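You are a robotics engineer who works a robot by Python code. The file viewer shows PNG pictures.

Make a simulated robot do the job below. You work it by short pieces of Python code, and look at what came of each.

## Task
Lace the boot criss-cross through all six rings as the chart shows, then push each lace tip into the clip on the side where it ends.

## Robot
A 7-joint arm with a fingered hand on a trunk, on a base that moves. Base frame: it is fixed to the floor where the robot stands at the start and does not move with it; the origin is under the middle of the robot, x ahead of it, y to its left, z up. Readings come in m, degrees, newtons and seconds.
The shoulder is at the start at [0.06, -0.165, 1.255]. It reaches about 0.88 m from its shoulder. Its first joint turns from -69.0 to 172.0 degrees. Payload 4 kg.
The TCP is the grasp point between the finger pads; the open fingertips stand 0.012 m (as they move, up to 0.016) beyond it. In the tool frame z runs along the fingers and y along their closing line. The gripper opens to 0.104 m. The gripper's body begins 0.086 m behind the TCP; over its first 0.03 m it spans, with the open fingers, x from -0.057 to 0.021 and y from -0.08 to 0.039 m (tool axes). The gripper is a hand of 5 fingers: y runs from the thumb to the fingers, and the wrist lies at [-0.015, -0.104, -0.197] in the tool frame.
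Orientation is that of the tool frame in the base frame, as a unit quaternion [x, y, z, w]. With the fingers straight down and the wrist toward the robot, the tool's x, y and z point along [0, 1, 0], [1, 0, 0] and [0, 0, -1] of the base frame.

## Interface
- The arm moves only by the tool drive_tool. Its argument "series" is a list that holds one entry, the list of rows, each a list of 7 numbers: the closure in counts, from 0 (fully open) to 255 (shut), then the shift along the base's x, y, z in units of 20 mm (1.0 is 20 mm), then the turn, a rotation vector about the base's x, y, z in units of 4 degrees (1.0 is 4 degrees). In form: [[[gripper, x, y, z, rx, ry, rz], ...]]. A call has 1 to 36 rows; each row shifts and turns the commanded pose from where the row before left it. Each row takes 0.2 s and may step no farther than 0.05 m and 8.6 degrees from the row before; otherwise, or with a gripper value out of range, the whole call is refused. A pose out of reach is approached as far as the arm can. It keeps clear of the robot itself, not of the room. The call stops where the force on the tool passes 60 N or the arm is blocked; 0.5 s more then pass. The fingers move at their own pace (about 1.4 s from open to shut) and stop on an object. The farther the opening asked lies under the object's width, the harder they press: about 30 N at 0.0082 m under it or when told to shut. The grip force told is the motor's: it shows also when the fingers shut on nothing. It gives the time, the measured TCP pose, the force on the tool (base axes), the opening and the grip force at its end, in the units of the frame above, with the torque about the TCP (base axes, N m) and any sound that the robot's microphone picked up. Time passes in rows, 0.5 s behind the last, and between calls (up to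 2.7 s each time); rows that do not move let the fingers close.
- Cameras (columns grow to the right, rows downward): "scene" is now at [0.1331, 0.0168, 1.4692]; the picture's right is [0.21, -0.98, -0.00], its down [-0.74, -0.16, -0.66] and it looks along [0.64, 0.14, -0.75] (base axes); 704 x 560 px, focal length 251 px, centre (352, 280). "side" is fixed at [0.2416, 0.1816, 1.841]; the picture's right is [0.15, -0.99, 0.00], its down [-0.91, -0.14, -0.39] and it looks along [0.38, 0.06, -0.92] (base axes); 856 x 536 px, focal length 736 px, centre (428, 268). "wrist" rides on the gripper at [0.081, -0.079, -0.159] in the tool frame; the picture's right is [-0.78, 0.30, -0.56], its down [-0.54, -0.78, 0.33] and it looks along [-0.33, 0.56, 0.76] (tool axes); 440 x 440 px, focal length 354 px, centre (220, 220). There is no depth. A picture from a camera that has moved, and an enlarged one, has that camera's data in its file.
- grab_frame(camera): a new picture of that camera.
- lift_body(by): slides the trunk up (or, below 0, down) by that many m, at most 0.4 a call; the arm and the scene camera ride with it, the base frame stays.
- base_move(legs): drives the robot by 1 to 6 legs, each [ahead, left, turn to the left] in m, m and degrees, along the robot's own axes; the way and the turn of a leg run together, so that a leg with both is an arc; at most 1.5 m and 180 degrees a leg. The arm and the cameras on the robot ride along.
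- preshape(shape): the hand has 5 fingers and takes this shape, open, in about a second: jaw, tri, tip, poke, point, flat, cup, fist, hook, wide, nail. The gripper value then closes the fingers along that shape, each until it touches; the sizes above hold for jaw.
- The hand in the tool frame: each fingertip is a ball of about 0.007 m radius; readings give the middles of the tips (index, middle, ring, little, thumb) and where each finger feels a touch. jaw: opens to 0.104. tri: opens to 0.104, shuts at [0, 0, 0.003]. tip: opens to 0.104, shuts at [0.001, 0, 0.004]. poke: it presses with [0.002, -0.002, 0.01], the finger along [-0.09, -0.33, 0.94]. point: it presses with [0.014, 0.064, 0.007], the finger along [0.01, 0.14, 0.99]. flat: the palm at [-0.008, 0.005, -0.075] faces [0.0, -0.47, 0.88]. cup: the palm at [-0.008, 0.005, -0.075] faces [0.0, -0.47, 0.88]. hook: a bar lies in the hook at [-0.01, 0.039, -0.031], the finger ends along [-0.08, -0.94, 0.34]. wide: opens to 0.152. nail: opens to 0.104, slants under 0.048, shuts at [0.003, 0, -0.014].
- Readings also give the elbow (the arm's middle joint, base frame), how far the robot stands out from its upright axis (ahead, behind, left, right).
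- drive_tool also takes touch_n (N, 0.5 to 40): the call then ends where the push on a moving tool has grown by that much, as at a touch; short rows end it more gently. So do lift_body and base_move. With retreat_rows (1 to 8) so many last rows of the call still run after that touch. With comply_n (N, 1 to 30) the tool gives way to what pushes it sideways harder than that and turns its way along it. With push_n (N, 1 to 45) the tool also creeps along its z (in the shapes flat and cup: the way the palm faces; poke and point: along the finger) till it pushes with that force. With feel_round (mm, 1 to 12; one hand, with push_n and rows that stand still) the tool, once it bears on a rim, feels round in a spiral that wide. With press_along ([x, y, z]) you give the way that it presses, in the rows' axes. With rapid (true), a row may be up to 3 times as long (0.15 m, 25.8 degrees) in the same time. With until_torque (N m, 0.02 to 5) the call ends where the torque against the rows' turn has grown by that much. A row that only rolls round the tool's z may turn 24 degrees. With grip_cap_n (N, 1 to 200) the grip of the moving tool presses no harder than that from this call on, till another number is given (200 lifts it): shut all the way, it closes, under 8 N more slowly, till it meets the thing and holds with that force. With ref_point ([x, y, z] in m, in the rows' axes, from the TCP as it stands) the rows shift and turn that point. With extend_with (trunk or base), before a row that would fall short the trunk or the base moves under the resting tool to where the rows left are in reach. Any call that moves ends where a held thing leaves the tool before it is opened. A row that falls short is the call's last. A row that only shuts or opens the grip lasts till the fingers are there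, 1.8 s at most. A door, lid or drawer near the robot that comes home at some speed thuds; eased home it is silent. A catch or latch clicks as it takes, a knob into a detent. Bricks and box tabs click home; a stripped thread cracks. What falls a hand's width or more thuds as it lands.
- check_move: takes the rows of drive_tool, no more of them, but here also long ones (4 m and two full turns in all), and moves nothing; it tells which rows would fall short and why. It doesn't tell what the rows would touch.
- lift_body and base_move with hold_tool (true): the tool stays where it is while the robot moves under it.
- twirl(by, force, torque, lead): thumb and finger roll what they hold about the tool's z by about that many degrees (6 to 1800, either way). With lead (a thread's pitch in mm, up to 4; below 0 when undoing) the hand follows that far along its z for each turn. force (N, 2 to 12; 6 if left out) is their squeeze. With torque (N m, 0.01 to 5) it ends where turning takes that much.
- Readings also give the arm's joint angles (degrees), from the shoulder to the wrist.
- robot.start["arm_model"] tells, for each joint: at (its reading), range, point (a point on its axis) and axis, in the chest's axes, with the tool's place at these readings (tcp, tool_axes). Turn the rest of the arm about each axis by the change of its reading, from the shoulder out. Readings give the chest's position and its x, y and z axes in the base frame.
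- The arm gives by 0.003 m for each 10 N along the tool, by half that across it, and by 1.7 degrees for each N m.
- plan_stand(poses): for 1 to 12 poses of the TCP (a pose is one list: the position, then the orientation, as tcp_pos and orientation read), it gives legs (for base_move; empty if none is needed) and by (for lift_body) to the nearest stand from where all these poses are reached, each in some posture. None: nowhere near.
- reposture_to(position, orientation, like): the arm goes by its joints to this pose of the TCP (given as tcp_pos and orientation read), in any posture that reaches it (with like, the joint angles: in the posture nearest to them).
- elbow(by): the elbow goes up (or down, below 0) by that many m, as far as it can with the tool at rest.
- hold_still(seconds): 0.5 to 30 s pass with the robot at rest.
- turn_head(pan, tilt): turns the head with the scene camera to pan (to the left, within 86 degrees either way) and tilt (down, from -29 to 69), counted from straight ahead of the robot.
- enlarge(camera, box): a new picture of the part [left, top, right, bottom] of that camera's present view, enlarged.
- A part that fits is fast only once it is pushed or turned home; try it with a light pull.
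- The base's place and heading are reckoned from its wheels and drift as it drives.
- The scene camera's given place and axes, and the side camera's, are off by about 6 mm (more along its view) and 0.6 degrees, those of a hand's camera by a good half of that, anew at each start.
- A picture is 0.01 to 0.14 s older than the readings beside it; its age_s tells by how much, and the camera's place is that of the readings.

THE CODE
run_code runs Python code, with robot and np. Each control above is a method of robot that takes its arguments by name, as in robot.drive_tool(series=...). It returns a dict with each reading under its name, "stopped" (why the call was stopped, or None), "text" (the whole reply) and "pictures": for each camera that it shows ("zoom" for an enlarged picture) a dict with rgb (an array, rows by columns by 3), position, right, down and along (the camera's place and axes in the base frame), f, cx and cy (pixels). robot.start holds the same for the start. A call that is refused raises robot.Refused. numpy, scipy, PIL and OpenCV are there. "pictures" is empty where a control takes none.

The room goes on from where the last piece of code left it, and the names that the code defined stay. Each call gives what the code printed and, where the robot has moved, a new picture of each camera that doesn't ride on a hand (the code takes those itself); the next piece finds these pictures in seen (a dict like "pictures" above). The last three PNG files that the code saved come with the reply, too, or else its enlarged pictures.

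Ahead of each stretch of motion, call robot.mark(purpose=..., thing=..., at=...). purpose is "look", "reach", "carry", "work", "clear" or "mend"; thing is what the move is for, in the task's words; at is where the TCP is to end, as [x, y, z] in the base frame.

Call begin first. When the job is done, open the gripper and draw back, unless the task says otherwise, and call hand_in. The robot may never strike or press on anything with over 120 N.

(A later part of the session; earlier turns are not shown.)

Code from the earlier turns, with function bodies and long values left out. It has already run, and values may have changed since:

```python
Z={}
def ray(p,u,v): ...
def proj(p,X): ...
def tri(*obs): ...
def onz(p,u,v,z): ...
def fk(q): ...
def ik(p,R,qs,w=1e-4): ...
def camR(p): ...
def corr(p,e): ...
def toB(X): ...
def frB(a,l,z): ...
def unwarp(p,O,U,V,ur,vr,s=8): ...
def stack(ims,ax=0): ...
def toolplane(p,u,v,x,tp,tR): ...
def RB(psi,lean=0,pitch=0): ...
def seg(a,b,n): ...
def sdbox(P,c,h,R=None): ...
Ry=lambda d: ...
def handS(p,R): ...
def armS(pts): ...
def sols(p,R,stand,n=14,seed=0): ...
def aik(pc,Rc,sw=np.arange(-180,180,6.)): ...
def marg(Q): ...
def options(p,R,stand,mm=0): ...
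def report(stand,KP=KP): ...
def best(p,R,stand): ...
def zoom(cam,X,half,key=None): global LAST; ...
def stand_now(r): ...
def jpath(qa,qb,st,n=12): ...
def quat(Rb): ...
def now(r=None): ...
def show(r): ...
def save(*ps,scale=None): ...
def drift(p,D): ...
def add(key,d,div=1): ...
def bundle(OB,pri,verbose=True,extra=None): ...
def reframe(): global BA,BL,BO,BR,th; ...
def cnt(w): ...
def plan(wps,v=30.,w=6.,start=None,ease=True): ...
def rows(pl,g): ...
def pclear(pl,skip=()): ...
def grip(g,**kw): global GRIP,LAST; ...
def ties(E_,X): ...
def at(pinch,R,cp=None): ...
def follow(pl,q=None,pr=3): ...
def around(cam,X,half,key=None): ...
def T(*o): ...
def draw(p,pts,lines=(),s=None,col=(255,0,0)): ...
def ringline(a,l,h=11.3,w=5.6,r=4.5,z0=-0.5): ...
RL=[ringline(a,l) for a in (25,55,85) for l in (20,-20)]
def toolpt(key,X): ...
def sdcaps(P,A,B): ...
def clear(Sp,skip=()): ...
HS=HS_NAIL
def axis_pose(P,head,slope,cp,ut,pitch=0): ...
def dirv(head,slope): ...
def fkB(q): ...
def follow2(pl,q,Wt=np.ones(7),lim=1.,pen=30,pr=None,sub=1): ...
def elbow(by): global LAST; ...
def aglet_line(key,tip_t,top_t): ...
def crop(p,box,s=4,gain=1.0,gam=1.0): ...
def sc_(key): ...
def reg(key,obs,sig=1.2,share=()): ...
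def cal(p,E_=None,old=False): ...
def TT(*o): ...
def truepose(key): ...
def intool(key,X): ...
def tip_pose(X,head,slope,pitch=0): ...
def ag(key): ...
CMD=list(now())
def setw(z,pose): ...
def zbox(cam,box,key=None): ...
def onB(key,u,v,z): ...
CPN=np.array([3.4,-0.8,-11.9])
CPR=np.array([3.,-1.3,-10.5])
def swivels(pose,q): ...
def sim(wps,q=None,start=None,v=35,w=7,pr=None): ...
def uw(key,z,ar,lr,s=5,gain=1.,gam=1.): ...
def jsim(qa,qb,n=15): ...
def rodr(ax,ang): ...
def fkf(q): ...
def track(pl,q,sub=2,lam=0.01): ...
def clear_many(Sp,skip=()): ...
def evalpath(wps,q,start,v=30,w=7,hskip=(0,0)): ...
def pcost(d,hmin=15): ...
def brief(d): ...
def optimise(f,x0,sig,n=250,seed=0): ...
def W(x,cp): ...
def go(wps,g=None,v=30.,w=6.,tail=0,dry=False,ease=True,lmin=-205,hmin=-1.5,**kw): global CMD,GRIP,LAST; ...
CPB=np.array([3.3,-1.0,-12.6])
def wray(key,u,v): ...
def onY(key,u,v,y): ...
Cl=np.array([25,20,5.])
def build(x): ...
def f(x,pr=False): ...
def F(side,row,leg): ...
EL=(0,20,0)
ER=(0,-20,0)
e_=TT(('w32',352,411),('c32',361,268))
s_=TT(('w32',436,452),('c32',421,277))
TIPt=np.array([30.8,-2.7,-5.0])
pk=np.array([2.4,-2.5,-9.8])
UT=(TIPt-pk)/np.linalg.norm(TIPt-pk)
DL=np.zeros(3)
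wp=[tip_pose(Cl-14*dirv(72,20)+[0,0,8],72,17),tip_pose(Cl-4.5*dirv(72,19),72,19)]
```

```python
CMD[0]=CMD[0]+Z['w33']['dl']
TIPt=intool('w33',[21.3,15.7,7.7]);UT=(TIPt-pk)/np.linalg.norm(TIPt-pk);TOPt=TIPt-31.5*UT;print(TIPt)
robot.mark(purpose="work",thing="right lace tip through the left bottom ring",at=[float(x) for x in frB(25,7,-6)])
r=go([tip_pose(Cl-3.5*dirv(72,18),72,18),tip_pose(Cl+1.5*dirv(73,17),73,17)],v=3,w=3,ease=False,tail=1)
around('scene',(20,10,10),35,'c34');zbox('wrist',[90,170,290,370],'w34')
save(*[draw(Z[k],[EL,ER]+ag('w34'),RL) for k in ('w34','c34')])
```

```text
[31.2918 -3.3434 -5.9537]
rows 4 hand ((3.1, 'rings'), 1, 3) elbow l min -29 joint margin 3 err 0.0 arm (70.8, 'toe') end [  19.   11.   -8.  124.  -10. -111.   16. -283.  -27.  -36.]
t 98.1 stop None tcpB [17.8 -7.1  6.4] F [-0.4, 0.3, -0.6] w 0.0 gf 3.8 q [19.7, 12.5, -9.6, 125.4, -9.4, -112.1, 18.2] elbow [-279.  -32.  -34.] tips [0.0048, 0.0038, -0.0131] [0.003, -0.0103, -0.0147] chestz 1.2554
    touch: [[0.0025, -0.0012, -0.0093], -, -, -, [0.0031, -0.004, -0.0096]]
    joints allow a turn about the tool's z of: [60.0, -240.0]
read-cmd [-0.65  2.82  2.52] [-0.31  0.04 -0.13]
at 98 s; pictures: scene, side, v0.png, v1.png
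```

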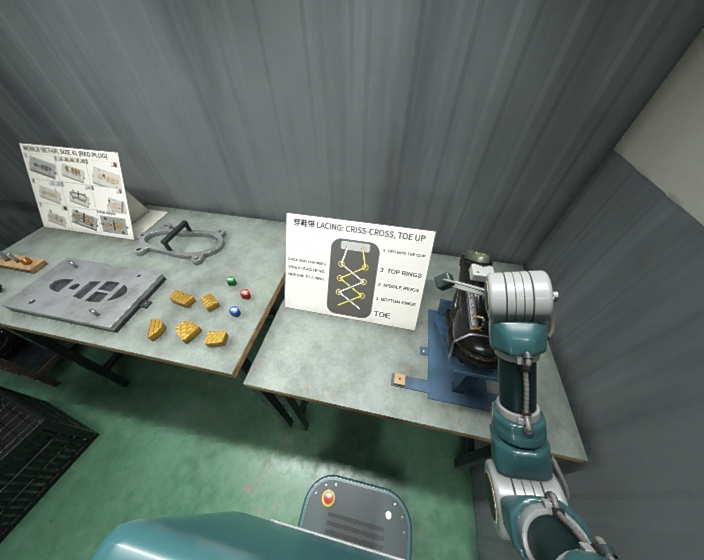

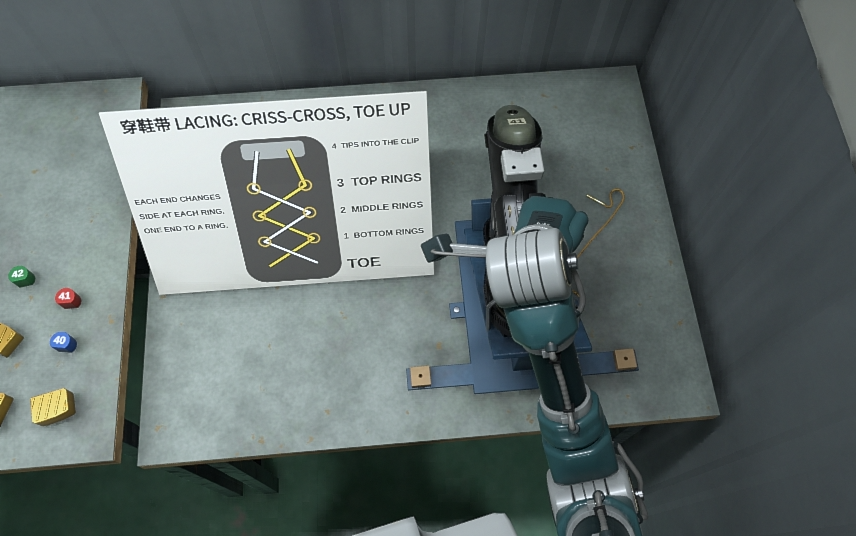

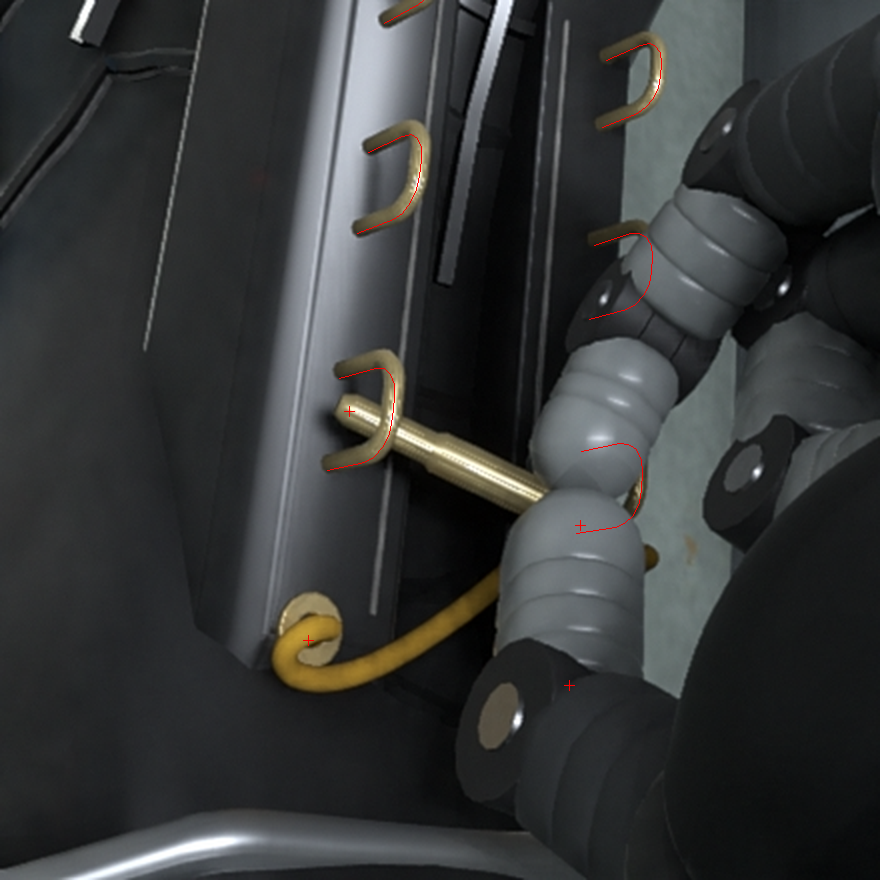

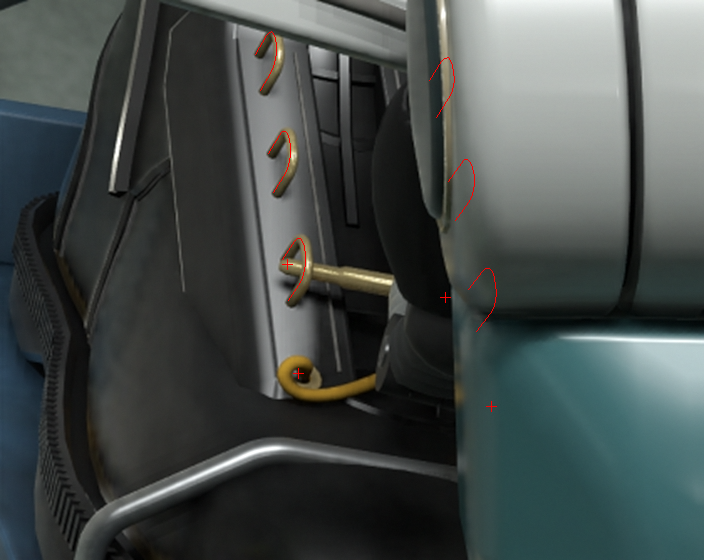

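```python
import inspect
print(Cl,TIPt,pk,UT,DL)
wps=[tip_pose(Cl+d*dirv(h,s),h,s) for d,h,s in [(5,75,14),(10,79,10),(14,84,6),(17.5,87,4)]]
for p,R in wps:
    print(np.round(p,1), 'pinch',np.round(p+R@np.array(pk),1),'tip',np.round(p+R@np.array(TIPt),1), clear(handS(p,R)))
print(go(wps,v=3.5,w=3,tail=1,dry=True))
print(RL if len(str(RL))<300 else len(RL))
```

```text
[25. 20.  5.] [31.2918 -3.3434 -5.9537] [ 2.4 -2.5 -9.8] [ 0.9908 -0.0289  0.1319] [0. 0. 0.]
[20.4 -6.7  1.4] pinch [18.9 -2.6 10.8] tip [26.3 24.7  3.8] (3.2, 'rings')
[23.3 -1.8 -1.4] pinch [21.4  1.5  8.3] tip [26.9 29.7  3.3] (6.3, 'bar')
[25.6  2.6 -3.3] pinch [23.4  5.   6.6] tip [26.5 33.8  3.5] (5.0, 'flapL')
[26.8  6.4 -4.1] pinch [24.4  8.4  5.8] tip [25.9 37.4  3.8] (2.8, 'rings')
rows 9 hand ((2.8, 'rings'), 7, 8) elbow l min -35 joint margin 5 err 0.1 arm (71.9, 'toe') end [  16.   11.    2.  124.   12. -103.   10. -300.  -33.  -41.]
every row is in reach

(array([[19.1367, -8.7716,  2.9089],
       [20.3623, -6.7688,  1.4303],
       [21.9436, -4.12  , -0.1589],
       [23.3866, -1.6192, -1.4494],
       [24.5609,  0.3417, -2.4194],
       [25.6013,  2.4427, -3.234 ],
       [26.3633,  4.8263, -3.8184],
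       [26.7584,  6.4043, -4.1125]]), array([[[ 0.3049,  0.9516, -0.0373],
        [ 0.9412, -0.3071, -0.1406],
        [-0.1452,  0.0077, -0.9894]],

       [[ 0.2854,  0.9581, -0.0256],
        [ 0.9518, -0.2864, -0.1099],
        [-0.1126,  0.007 , -0.9936]],

       [[ 0.2509,  0.9679, -0.0138],
        [ 0.965 , -0.2512, -0.0746],
        [-0.0757,  0.0054, -0.9971]],

       [[ 0.2152,  0.9766, -0.0037],
        [ 0.9758, -0.2151, -0.0393],
        [-0.0392,  0.0048, -0.9992]],

       [[ 0.1752,  0.9845,  0.002 ],
        [ 0.9845, -0.1752, -0.007 ],
        [-0.0065,  0.0032, -1.    ]],

       [[ 0.1349,  0.9908,  0.0065],
        [ 0.9905, -0.135 ,  0.0255],
        [ 0.0261,  0.003 , -0.9997]],

       [[ 0.1004,  0.9949,  0.0071],
        [ 0.9937, -0.1006,  0.049 ],
        [ 0.0495,  0.0022, -0.9988]],

       [[ 0.0808,  0.9967,  0.0071],
        [ 0.9948, -0.0811,  0.0622],
        [ 0.0625,  0.002 , -0.998 ]]]), array([[ 0.6914,  1.1078, -0.9236],
       [ 1.2256,  2.0028, -1.4786],
       [ 1.5813,  2.6487, -1.5891],
       [ 1.4431,  2.5008, -1.2905],
       [ 1.1742,  1.9609, -0.9701],
       [ 1.0404,  2.101 , -0.8146],
       [ 0.7621,  2.3836, -0.5844],
       [ 0.3951,  1.5781, -0.2941]]), array([[ 1.0194, -0.2923,  0.7068],
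       [ 1.8122, -0.5196,  1.2565],
       [ 2.0701, -0.4805,  2.1057],
       [ 2.0467, -0.4583,  2.138 ],
       [ 1.8524, -0.2768,  2.3395],
       [ 1.8524, -0.2768,  2.3395],
       [ 1.3352, -0.111 ,  1.9874],
       [ 0.7459, -0.0587,  1.122 ]]))
6
at 98 s; pictures: scene, side
```

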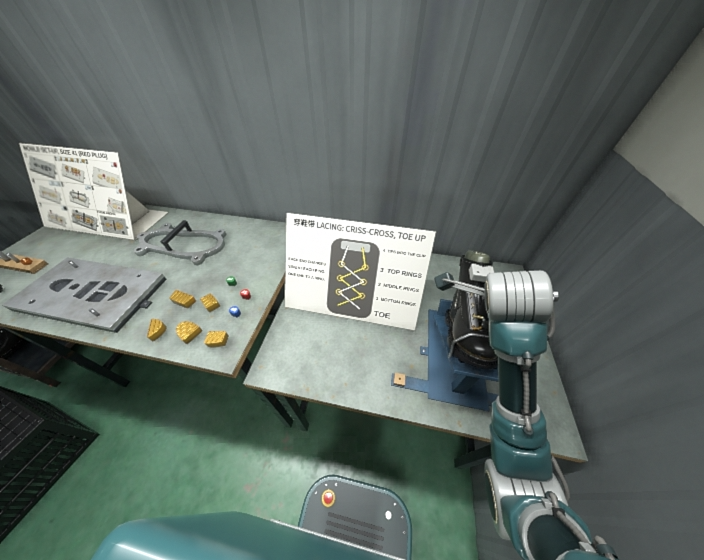

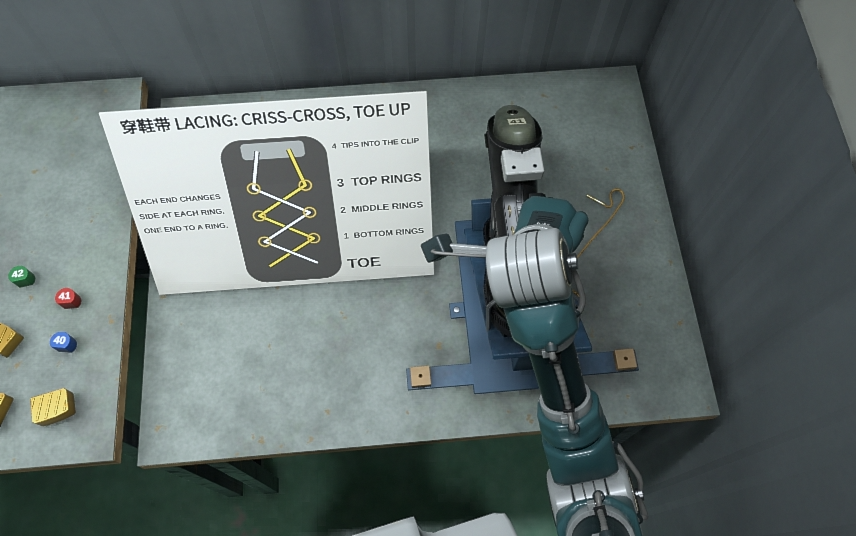

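```python
robot.mark(purpose="work", thing="lace tip through the left bottom ring", at=list(frB(*wps[-1][0])) if np.ndim(frB(*wps[-1][0]))==1 else None)
r=go(wps,v=3.5,w=3,tail=1)
show(r)
p=zbox('wrist',[90,170,290,370],'w35')
save(p)
```

```text
rows 9 hand ((2.8, 'rings'), 7, 8) elbow l min -35 joint margin 5 err 0.1 arm (71.9, 'toe') end [  16.   11.    2.  124.   12. -103.   10. -300.  -33.  -41.]
t 100.0 stop None tcpB [25.5  8.2 -2.5] F [0.9, 0.7, -0.5] w 0.0 gf 3.9 q [16.1, 14.5, -0.1, 125.3, 13.9, -102.9, 14.3] elbow [-300.  -48.  -37.] tips [0.0046, 0.0055, -0.0139] [0.002, -0.0107, -0.0145] chestz 1.2551
    touch: [[0.0033, -0.0008, -0.0089], -, -, -, [0.0027, -0.0039, -0.0086]]
    joints allow a turn about the tool's z of: [60.0, -220.0]
read-cmd [-1.28  1.82  1.56] [-0.11 -0.07 -0.39]
t 100.0 stop None tcpB [25.5  8.2 -2.5] F [0.9, 0.7, -0.5] w 0.0 gf 3.9 q [16.1, 14.5, -0.1, 125.3, 13.9, -102.9, 14.3] elbow [-300.  -48.  -37.] tips [0.0046, 0.0055, -0.0139] [0.002, -0.0107, -0.0145] chestz 1.2551
    touch: [[0.0033, -0.0008, -0.0089], -, -, -, [0.0027, -0.0039, -0.0086]]
    joints allow a turn about the tool's z of: [60.0, -220.0]
at 100 s; pictures: scene, side, v0.png
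```

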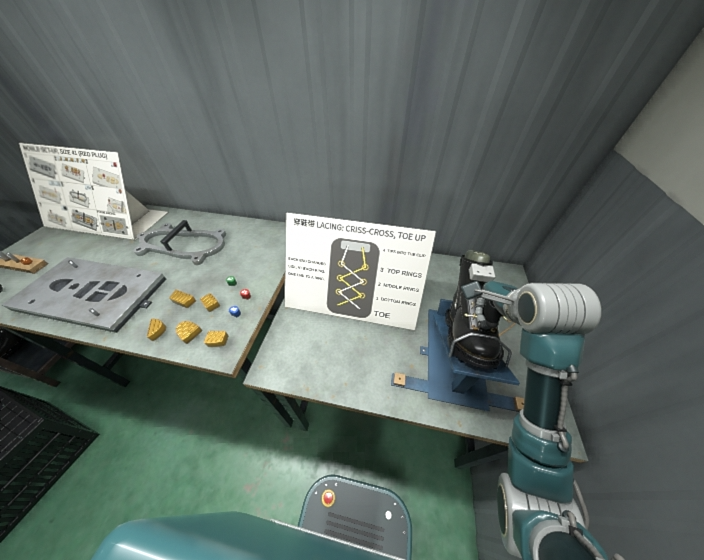

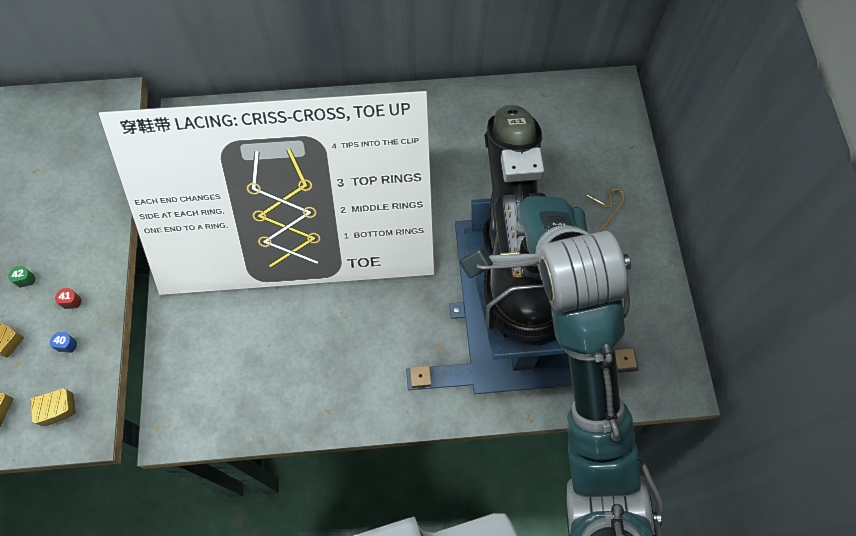

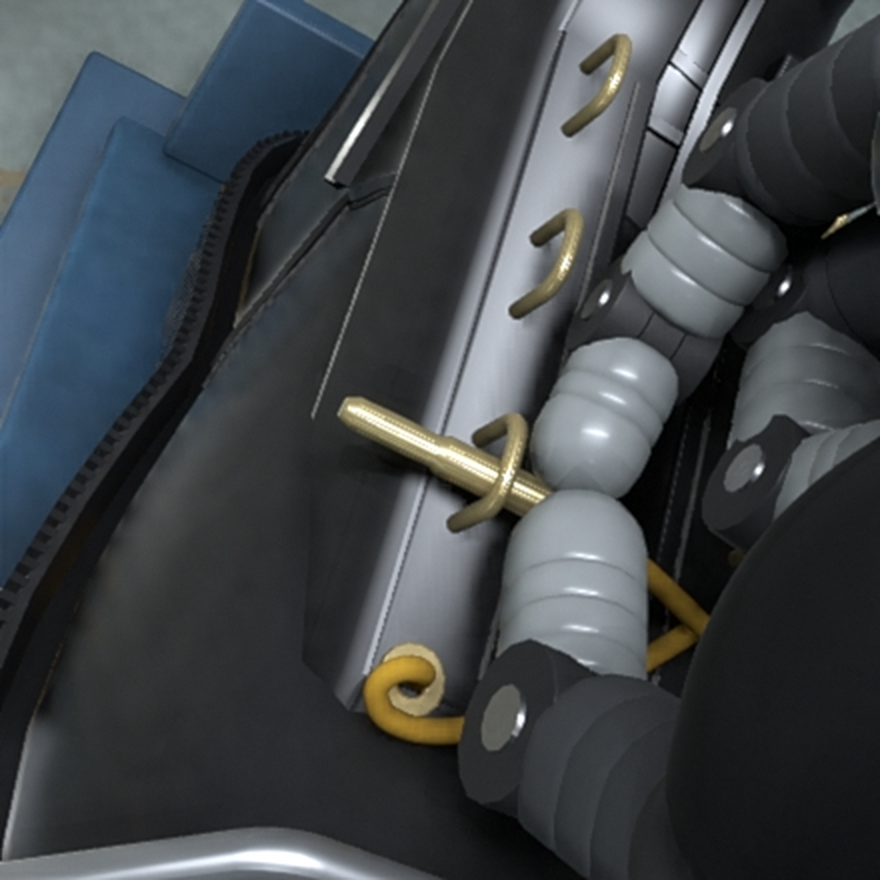

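```python
print(F('L',1,'f'),F('L',1,'b'),EL)
reg('w35',[(F('L',1,'f'),(455,524)),(F('L',1,'b'),(480,439)),(F('L',2,'f'),(517,312)),(F('L',2,'b'),(537,239)),(F('L',3,'f'),(569,129)),(F('L',3,'b'),(587,68)),(EL,(411,680))])
print(Z['w35']['dl'])
for z in (2,3.5,5):
    print(z,onB('w35',345,408,z),onB('w35',443,455,z),onB('w35',535,500,z))
p,R=CMD
print('cmd tip',p+R@np.array(TIPt),'pinch',p+R@np.array(pk))
```

```text
(19.4, 20, -0.5) (30.6, 20, -0.5) (0, 20, 0)
w35 shift [-0.96  0.6  -0.35] res [-0.8 -1.  -1.1  0.7 -0.1 -1.3  0.8  0.8  1.4  0.5  1.4  0.4 -1.4  0.2]
[-0.9611  0.6005 -0.3547]
2 [25.7 38.3  2. ] [25.6 24.9  2. ] [25.4 11.7  2. ]
3.5 [25.1 38.7  3.5] [24.9 25.4  3.5] [24.7 12.4  3.5]
5 [24.4 39.2  5. ] [24.3 26.   5. ] [24.1 13.1  5. ]
cmd tip [25.9136 37.4334  3.7793] pinch [24.3913  8.3854  5.8133]
at 100 s; pictures: none, as the robot has not moved
```

```python
CMD[0]=CMD[0]+Z['w35']['dl']
print(CPN,CPR,CPB)
for psi in (-6,-3,0,3,6):
  for lean in (0,5,10):
    for pitch in (0,5):
        R=RB(psi,lean,pitch)
        pp=at(np.array([25,30.,2.0]),R,CPR)
        pp=pp[0] if isinstance(pp,(tuple,list)) else pp
        print(psi,lean,pitch,clear(handS(pp,R)))
print(at(np.array([25,30.,2.0]),R,CPR))
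print(HS.shape if hasattr(HS,'shape') else type(HS))
print(np.round(HS,1) if hasattr(HS,'shape') else HS)
```

```text
[  3.4  -0.8 -11.9] [  3.   -1.3 -10.5] [  3.3  -1.  -12.6]
-6 0 0 (-2.0, 'rings')
-6 0 5 (-2.3, 'rings')
-6 5 0 (-1.4, 'rings')
-6 5 5 (-1.7, 'rings')
-6 10 0 (-0.8, 'rings')
-6 10 5 (-1.1, 'bar')
-3 0 0 (-0.4, 'rings')
-3 0 5 (-1.6, 'bar')
-3 5 0 (0.1, 'rings')
-3 5 5 (-1.5, 'bar')
-3 10 0 (0.8, 'rings')
-3 10 5 (-1.4, 'bar')
0 0 0 (0.3, 'rings')
0 0 5 (-1.6, 'bar')
0 5 0 (1.1, 'flapL')
0 5 5 (-1.4, 'bar')
0 10 0 (1.2, 'flapL')
0 10 5 (-1.4, 'bar')
3 0 0 (0.2, 'rings')
3 0 5 (-1.4, 'bar')
3 5 0 (0.8, 'flapL')
3 5 5 (-1.3, 'bar')
3 10 0 (1.0, 'flapL')
3 10 5 (-1.3, 'bar')
6 0 0 (0.4, 'rings')
6 0 5 (-1.2, 'bar')
6 5 0 (0.6, 'flapL')
6 5 5 (-1.1, 'bar')
6 10 0 (0.7, 'flapL')
6 10 5 (-1.1, 'bar')
(array([27.6385, 25.4733, -7.6689]), array([[-0.0879,  0.9907,  0.1035],
       [ 0.981 ,  0.1041, -0.1637],
       [-0.173 ,  0.0872, -0.9811]]))
(48, 4)
[[   3.    20.   -15.5    7. ]
 [   3.    30.   -17.5    8. ]
 [   3.    30.   -17.5    8. ]
 [   3.7   34.7  -24.3    8.5]
 [   4.3   39.3  -31.2    9. ]
 [   5.    44.   -38.     9.5]
 [   5.    44.   -38.     9.5]
 [   6.2   37.5  -46.5   10.1]
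 [   7.5   31.   -55.    10.8]
 [   8.8   24.5  -63.5   11.4]
 [  10.    18.   -72.    12. ]
 [   1.   -24.   -17.     8. ]
 [   0.   -37.   -21.    10. ]
 [   0.   -37.   -21.    10. ]
 [   0.   -40.7  -30.7   10.3]
 [   0.   -44.3  -40.3   10.7]
 [   0.   -48.   -50.    11. ]
 [   0.   -48.   -50.    13. ]
 [   0.   -45.3  -63.3   14.7]
 [   0.   -42.7  -76.7   16.3]
 [   0.   -40.   -90.    18. ]
 [  -9.    31.   -31.    10. ]
 [  -9.    17.5  -31.     9.5]
 [  -9.     4.   -31.     9. ]
 [ -27.    27.   -36.    10. ]
 [ -26.5   14.5  -36.     9.5]
 [ -26.     2.   -36.     9. ]
 [ -47.    29.   -36.    10. ]
 [ -44.5   18.   -36.     9.5]
 [ -42.     7.   -36.     9. ]
 [ -48.    28.   -36.    10. ]
 [ -47.    20.3  -49.    11. ]
 [ -46.    12.7  -62.    12. ]
 [ -45.     5.   -75.    13. ]
 [  -2.    -5.   -85.    25. ]
 [ -32.    -5.   -85.    25. ]
 [  -5.   -30.  -105.    28. ]
 [ -28.   -30.  -105.    28. ]
 [ -15.   -55.  -130.    42. ]
 [ -15.   -71.  -153.    45. ]
 [ -15.  -104.  -197.    55. ]
 [  81.   -79.  -159.    22. ]
 [  88.   -92.  -177.    25. ]
 [  45.   -80.  -160.    20. ]
 [   3.7    6.   -13.7    6.6]
 [   3.5   13.   -14.6    6.8]
 [   3.    -9.3  -14.5    7.2]
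 [   2.   -17.   -15.8    7.6]]
at 100 s; pictures: none, as the robot has not moved
```

```python
p0,R0=CMD
R1=RB(1,3,0)
CPR=np.array(CPR)
wps=[(p0+np.array([0,-0.5,9.]),R0), at(np.array([25,18,21.5]),RB(-1,1,0),CPR), at(np.array([25,28,19.5]),R1,CPR), at(np.array([25,30.3,12]),R1,CPR)]
robot.mark(purpose="reach", thing="lace tip outside the left bottom ring", at=[float(x) for x in frB(*wps[-1][0])])
r=grip(cnt(11))
p=zbox('wrist',[90,170,290,370],'w36')
r=go(wps,v=8,w=3,tail=1)
p2=zbox('wrist',[90,170,290,370],'w37')
save(p,p2)
```

```text
t 101.5 stop None tcpB [25.6  8.2 -2.4] F [0.1, 0.1, 0.0] w 0.012 gf 0.1 q [16.1, 14.5, -0.1, 125.3, 13.8, -102.9, 14.3] elbow [-300.  -48.  -37.] tips [0.0032, 0.013, -0.0131] [0.0014, -0.014, -0.0147] chestz 1.2551
    mean force: [0.07, 0.19, 0.12]
    joints allow a turn about the tool's z of: [60.0, -220.0]
rows 8 hand ((3.8, 'rings'), 0, 7) elbow l min -65 joint margin 10 err 0.1 arm (74.6, 'toe') end [  20.   17.   -9.  124.   13. -104.    8. -286.  -62.  -27.]
t 103.6 stop None tcpB [26.9 28.5  3.1] F [-0.1, -0.9, 0.0] w 0.012 gf 0.1 q [19.1, 15.6, -7.2, 125.4, 11.2, -105.0, 11.9] elbow [-287.  -54.  -31.] tips [0.0032, 0.013, -0.0131] [0.0014, -0.014, -0.0147] chestz 1.2551
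    joints allow a turn about the tool's z of: [70.0, -220.0]
read-cmd [0.53 1.72 1.38] [ 0.06  0.06 -0.16]
at 104 s; pictures: scene, side, v0.png, v1.png
```

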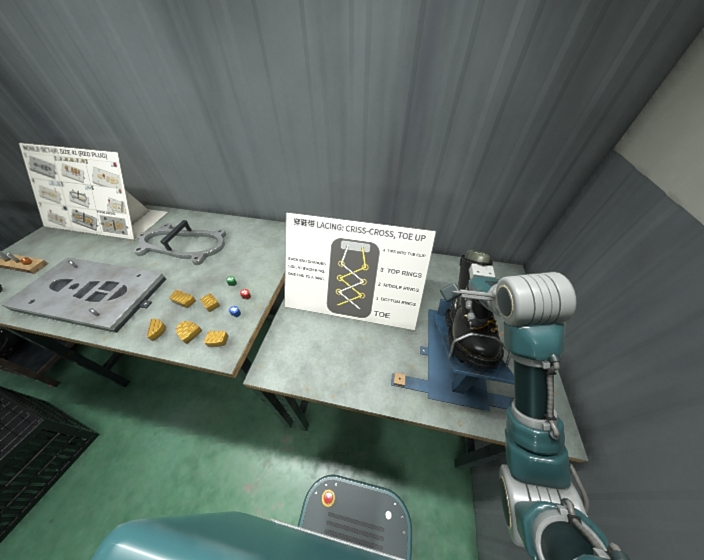

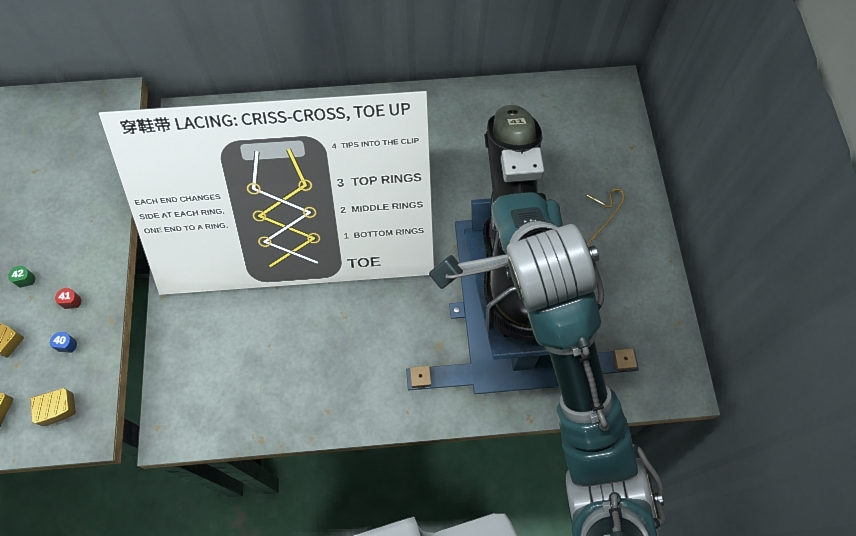

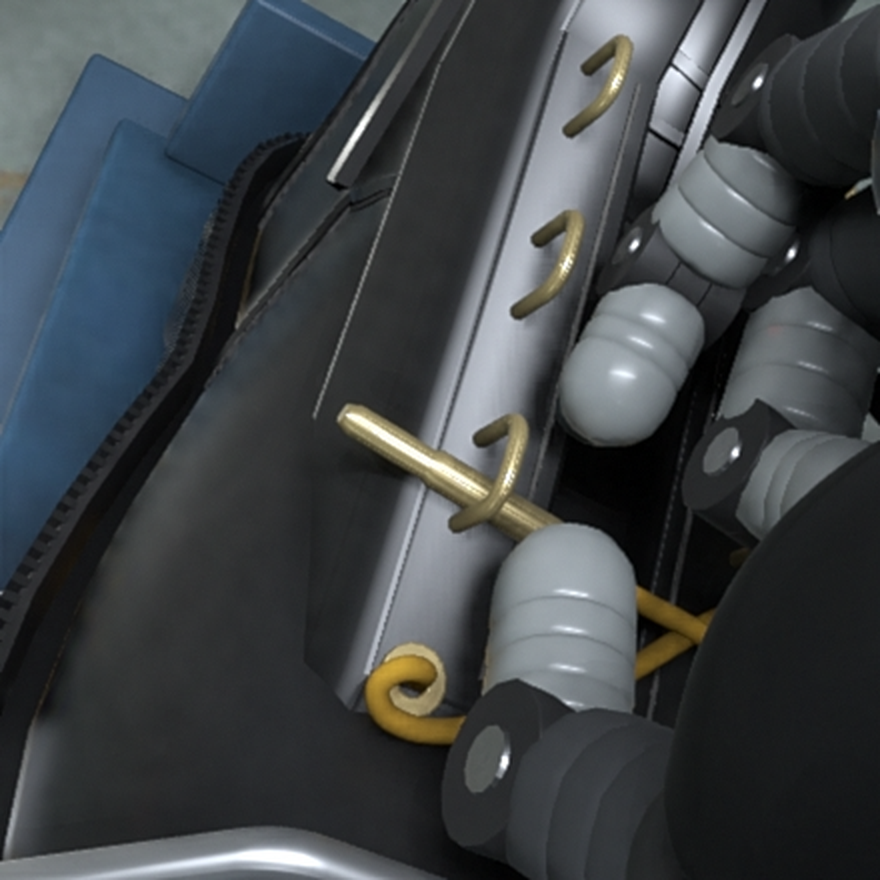

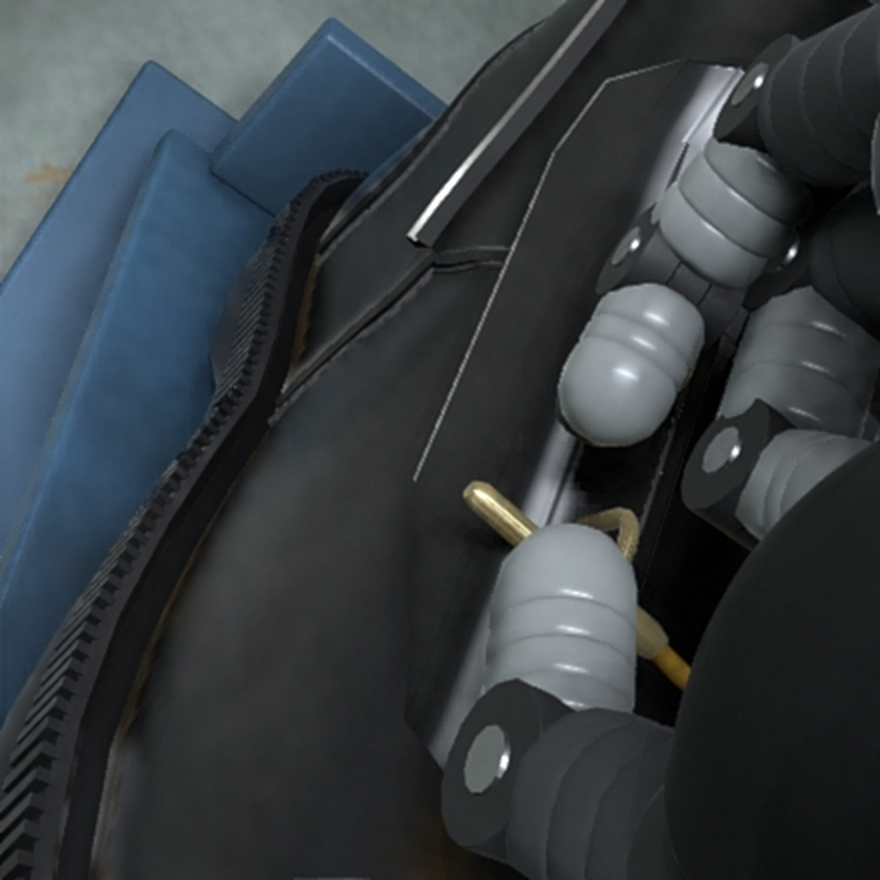

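```python
reg('w36',[(F('L',1,'f'),(455,524)),(F('L',1,'b'),(480,439)),(F('L',2,'f'),(517,312)),(F('L',2,'b'),(537,239)),(F('L',3,'f'),(569,129)),(F('L',3,'b'),(587,68)),(EL,(411,680))])
for z in (1,1.5,2.5):
    print(z,onB('w36',345,414,z),onB('w36',432,467,z),onB('w36',540,530,z))
print(TT(('w36',315,417),('w37',415,479)))
print(TT(('w36',328,179),('w37',408,237)))
print(TT(('w36',345,414),('w37',473,490)))
print(TT(('w36',302,662),('w37',405,718)))
im=draw(Z['w37'],[],RL)
save(im)
print(truepose('w37'))
```

```text
w36 shift [-0.04  0.03  0.07] res [-0.7 -1.1 -1.1  0.6 -0.1 -1.3  0.9  0.8  1.4  0.5  1.4  0.5 -1.3  0.1]
1 [25.5 37.7  1. ] [24.  25.4  1. ] [22.5  9.5  1. ]
1.5 [25.3 37.9  1.5] [23.8 25.6  1.5] [22.3  9.8  1.5]
2.5 [24.8 38.2  2.5] [23.4 26.   2.5] [21.9 10.2  2.5]
(array([ 33.3,  34.6, -22. ]), [0.0002, 0.0002])
(array([ 93.9,  34.4, -66.9]), [0.0003, 0.0003])
(array([24.1, 38.5,  3.7]), [0.0002, 0.0002])
(array([-1.1, 30.9, -5.7]), [0.0, 0.0])
(array([26.3617, 26.7778,  1.6714]), array([[-0.0174,  0.9998,  0.0009],
       [ 0.9985,  0.0175, -0.0523],
       [-0.0523,  0.    , -0.9986]]))
at 104 s; pictures: v0.png
```

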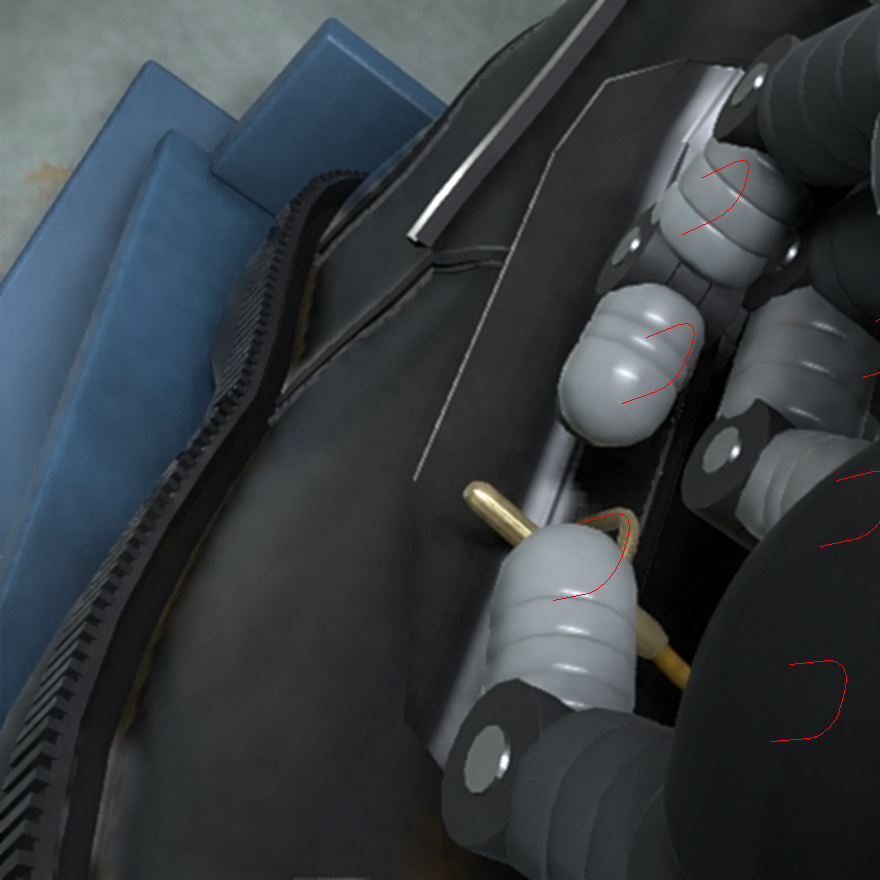

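```python
R1=RB(0,3,0)
wps=[at(np.array([24.4,30.2,2.0]),R1,CPR)]
r=go(wps,v=4,w=3,tail=1)
p=zbox('wrist',[90,170,290,370],'w38')
r=grip(255,grip_cap_n=4)
p2=zbox('wrist',[90,170,290,370],'w39')
save(draw(Z['w38'],[],RL),p2)
```

```text
rows 6 hand ((0.7, 'rings'), 4, 5) elbow l min -63 joint margin 11 err 0.1 arm (73.6, 'toe') end [  18.   17.   -9.  124.   11. -103.    9. -293.  -62.  -30.]
t 105.2 stop None tcpB [25.3 27.7 -6.7] F [0.6, 0.4, -1.2] w 0.012 gf 0.0 q [17.7, 15.6, -7.5, 125.1, 10.1, -103.6, 12.4] elbow [-291.  -49.  -34.] tips [0.0032, 0.013, -0.0131] [0.0014, -0.014, -0.0147] chestz 1.255
    joints allow a turn about the tool's z of: [70.0, -230.0]
read-cmd [-0.36  1.    1.58] [-0.1   0.06  0.01]
t 106.5 stop None tcpB [25.3 27.7 -6.4] F [0.0, -0.5, 0.3] w 0.0 gf 4.1 q [17.7, 15.6, -7.5, 125.1, 10.1, -103.6, 12.4] elbow [-291.  -49.  -34.] tips [0.0031, 0.0042, -0.0132] [0.0022, -0.0073, -0.0149] chestz 1.2551
    mean force: [0.13, 0.0, -0.02]
    joints allow a turn about the tool's z of: [70.0, -230.0]
at 107 s; pictures: scene, side, v0.png, v1.png
```

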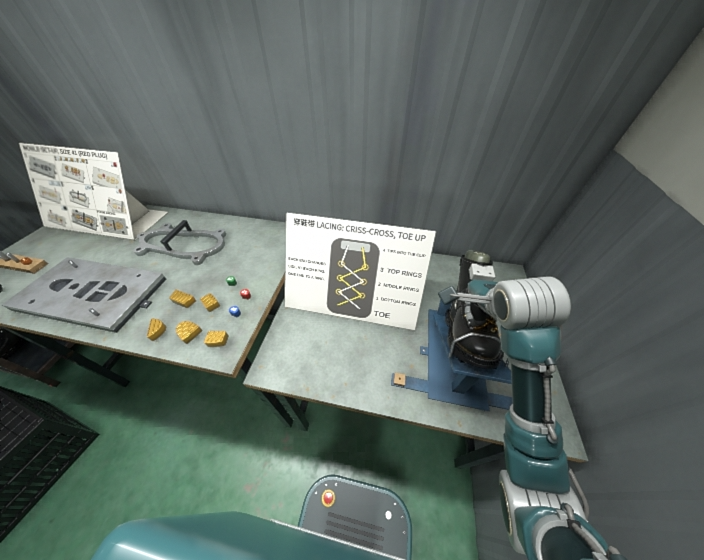

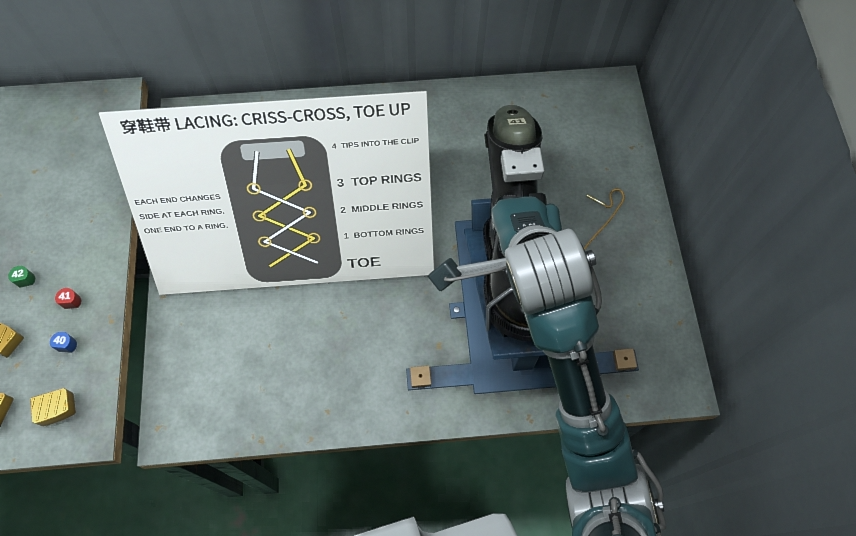

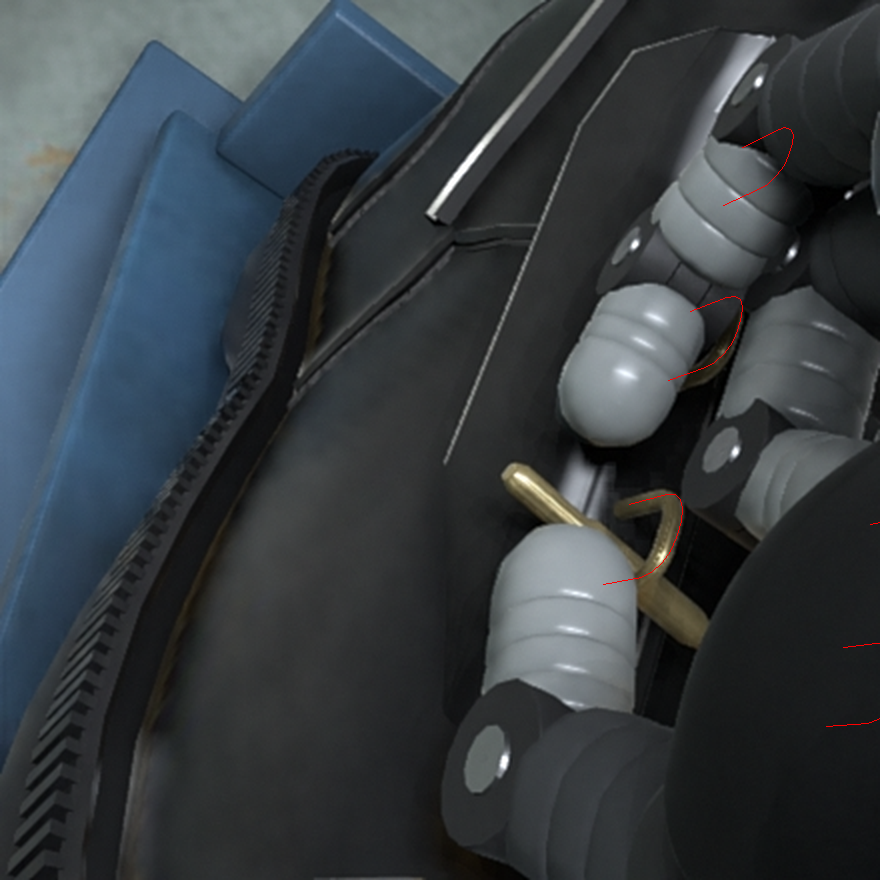

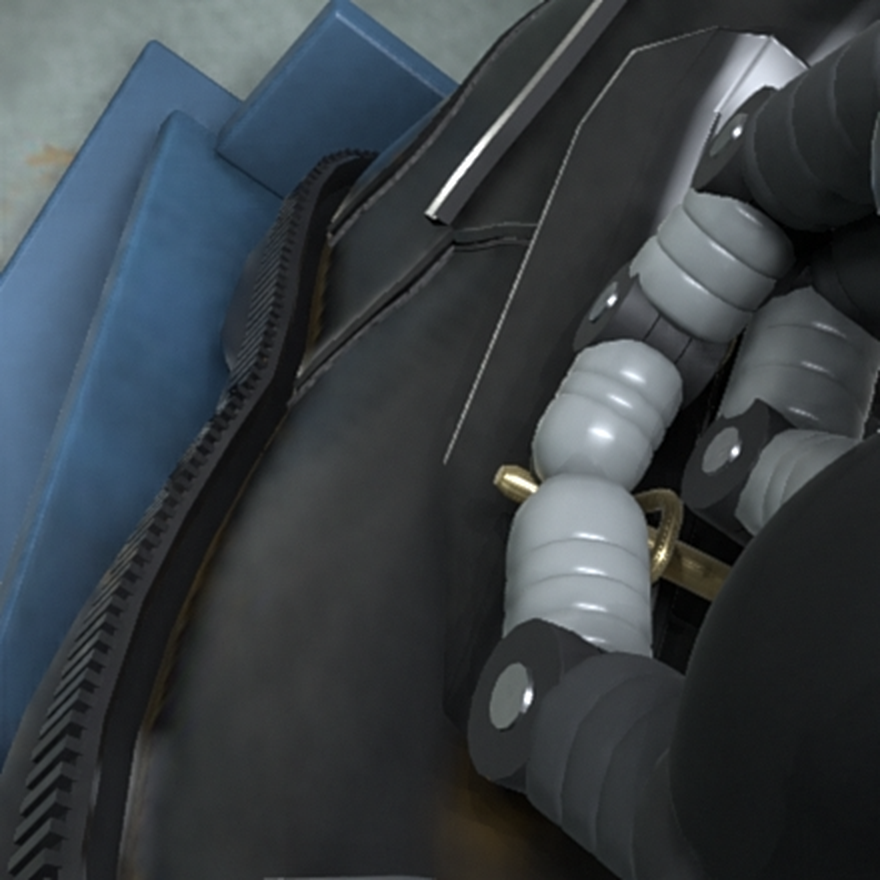

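```python
print(r['text'])
p=zbox('wrist',[190,255,265,330],'c39')
save(p)
for y in (-1.5,):
    print(onY('w39',505,478,y),onY('w39',715,580,y))
```

```text
time_s: 106.5
tcp_pos: [0.6298, 0.1366, 0.9758]
orientation: [0.614, 0.789, -0.017, 0.021]
contact_force: [0.0, -0.5, 0.3]
mean force: [0.13, 0.0, -0.02]
moment: [0.0, 0.0, 0.02]
width: 0.0
grasp_force: 4.1
shape: nail
fingertips: [[0.0031, 0.0042, -0.0132], [-0.0091, -0.0046, -0.0484], [-0.0255, -0.0078, -0.0558], [-0.0355, -0.0078, -0.0621], [0.0022, -0.0073, -0.0149]]
joint angles: [17.7, 15.6, -7.5, 125.1, 10.1, -103.6, 12.4]
elbow: [0.3416, -0.0157, 0.9478]
joints allow a turn about the tool's z of: [70.0, -230.0]
trunk travel left (down, up): [-0.75, 0.16]
robot x, y, heading: [0.102, 0.1806, 13.5]
stands out: [0.547, 0.24, 0.24, 0.318]
chest position: [0.1077, 0.1833, 1.2551]
chest axes: [[0.9717, 0.2361, -0.0018], [-0.2361, 0.9717, 0.002], [0.0022, -0.0016, 1.0]]
head pan, tilt: [12.1, 48.8]
[10.9305 -1.5    -8.5005] [-17.607   -1.5    -14.7045]
at 107 s; pictures: v0.png
```

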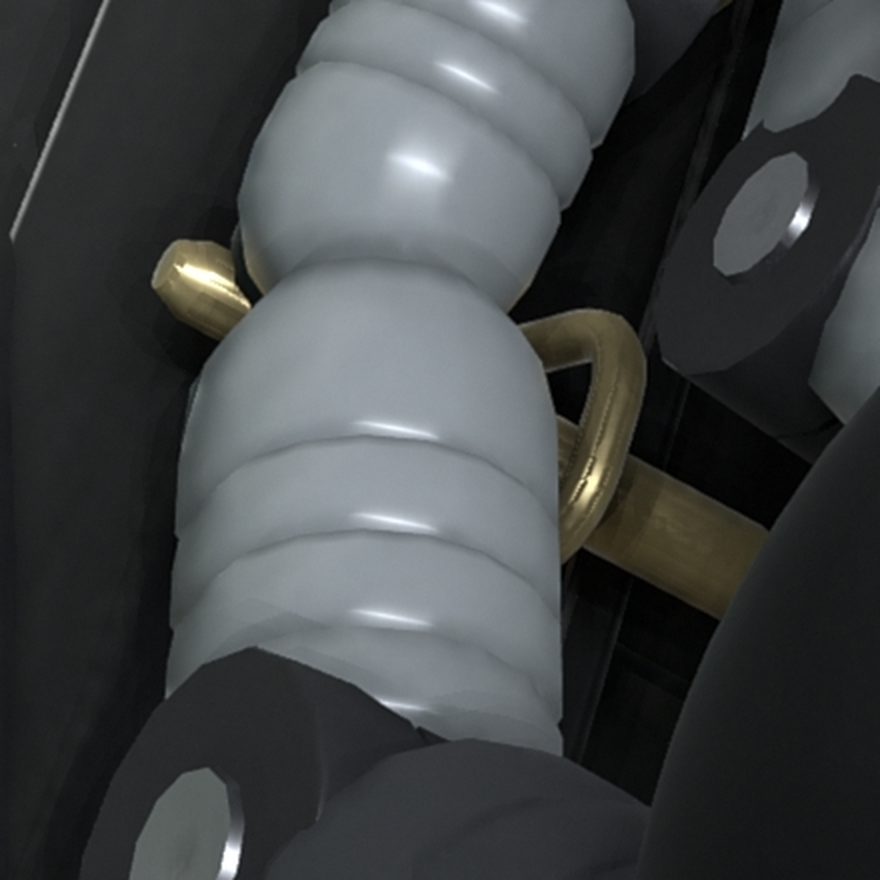

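```python
print(onB('w39',505,478,1.5),onB('w39',715,580,1.5))
robot.mark(purpose="work", thing="pull the lace through the left bottom ring", at=[float(x) for x in frB(25,75,6)])
p0,R0=CMD
r=go([(p0+np.array([0,7,0.8]),R0)],v=3,w=3,tail=0)
p2=zbox('wrist',[90,170,290,370],'w40')
save(p2)
print(onY('w40',505,478,-1.5))
```

```text
[23.2 39.   1.5] [27.3  5.5  1.5]
rows 4 hand ((0.8, 'rings'), 0, 4) elbow l min -51 joint margin 13 err 0.1 arm (74.2, 'toe') end [  17.   15.   -6.  124.   12. -102.   13. -297.  -48.  -36.]
t 107.7 stop None tcpB [25.5 35.7 -5.7] F [0.1, -0.2, 0.4] w 0.0 gf 3.8 q [18.1, 15.0, -8.6, 125.1, 9.1, -103.9, 13.0] elbow [-291.  -49.  -34.] tips [0.0052, 0.004, -0.0129] [0.0024, -0.0072, -0.0145] chestz 1.2551
    joints allow a turn about the tool's z of: [60.0, -230.0]
read-cmd [-0.19  2.    1.78] [-0.1   0.06  0.01]
[10.9305 -1.5    -8.5005]
at 108 s; pictures: scene, side, v0.png
```

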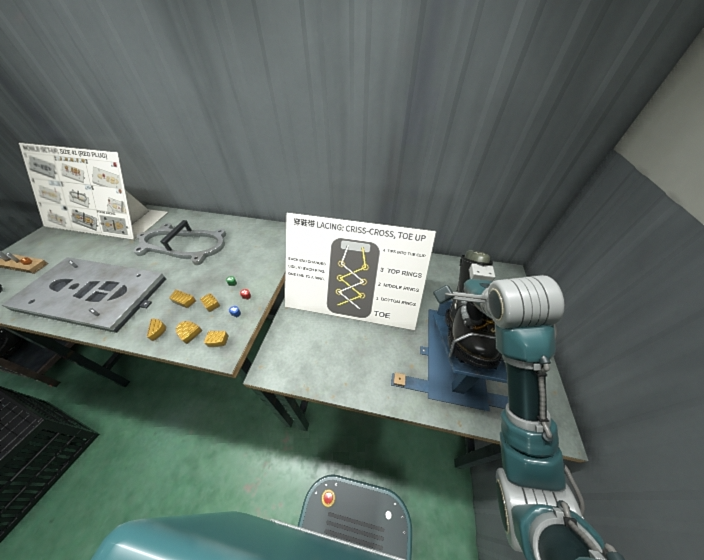

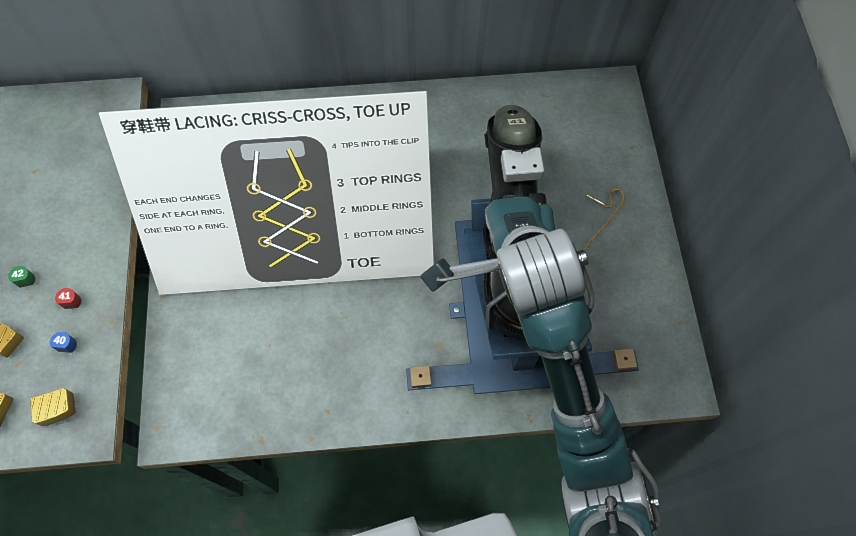

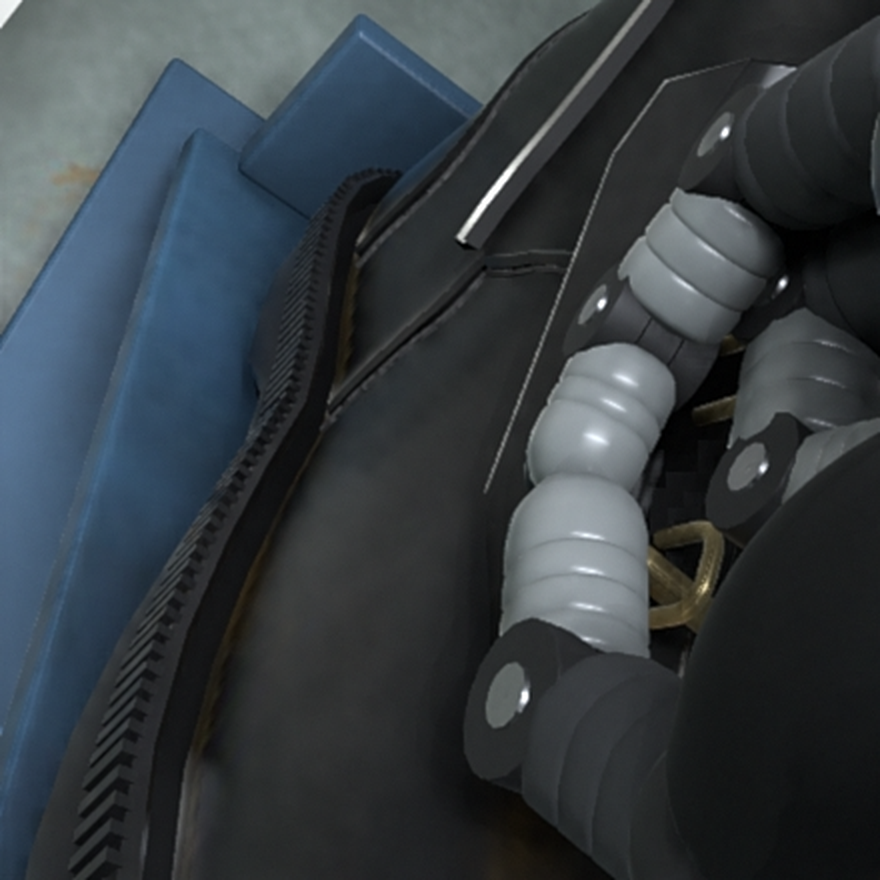

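```python
p1=zbox('wrist',[205,265,280,340],'c40')
p2=around('scene',frB(25,30,0),25,'s40')
p3=around('side',frB(25,30,0),30,'d40')
save(p1,p2,p3)
```

```text
at 108 s; pictures: v0.png, v1.png, v2.png
```

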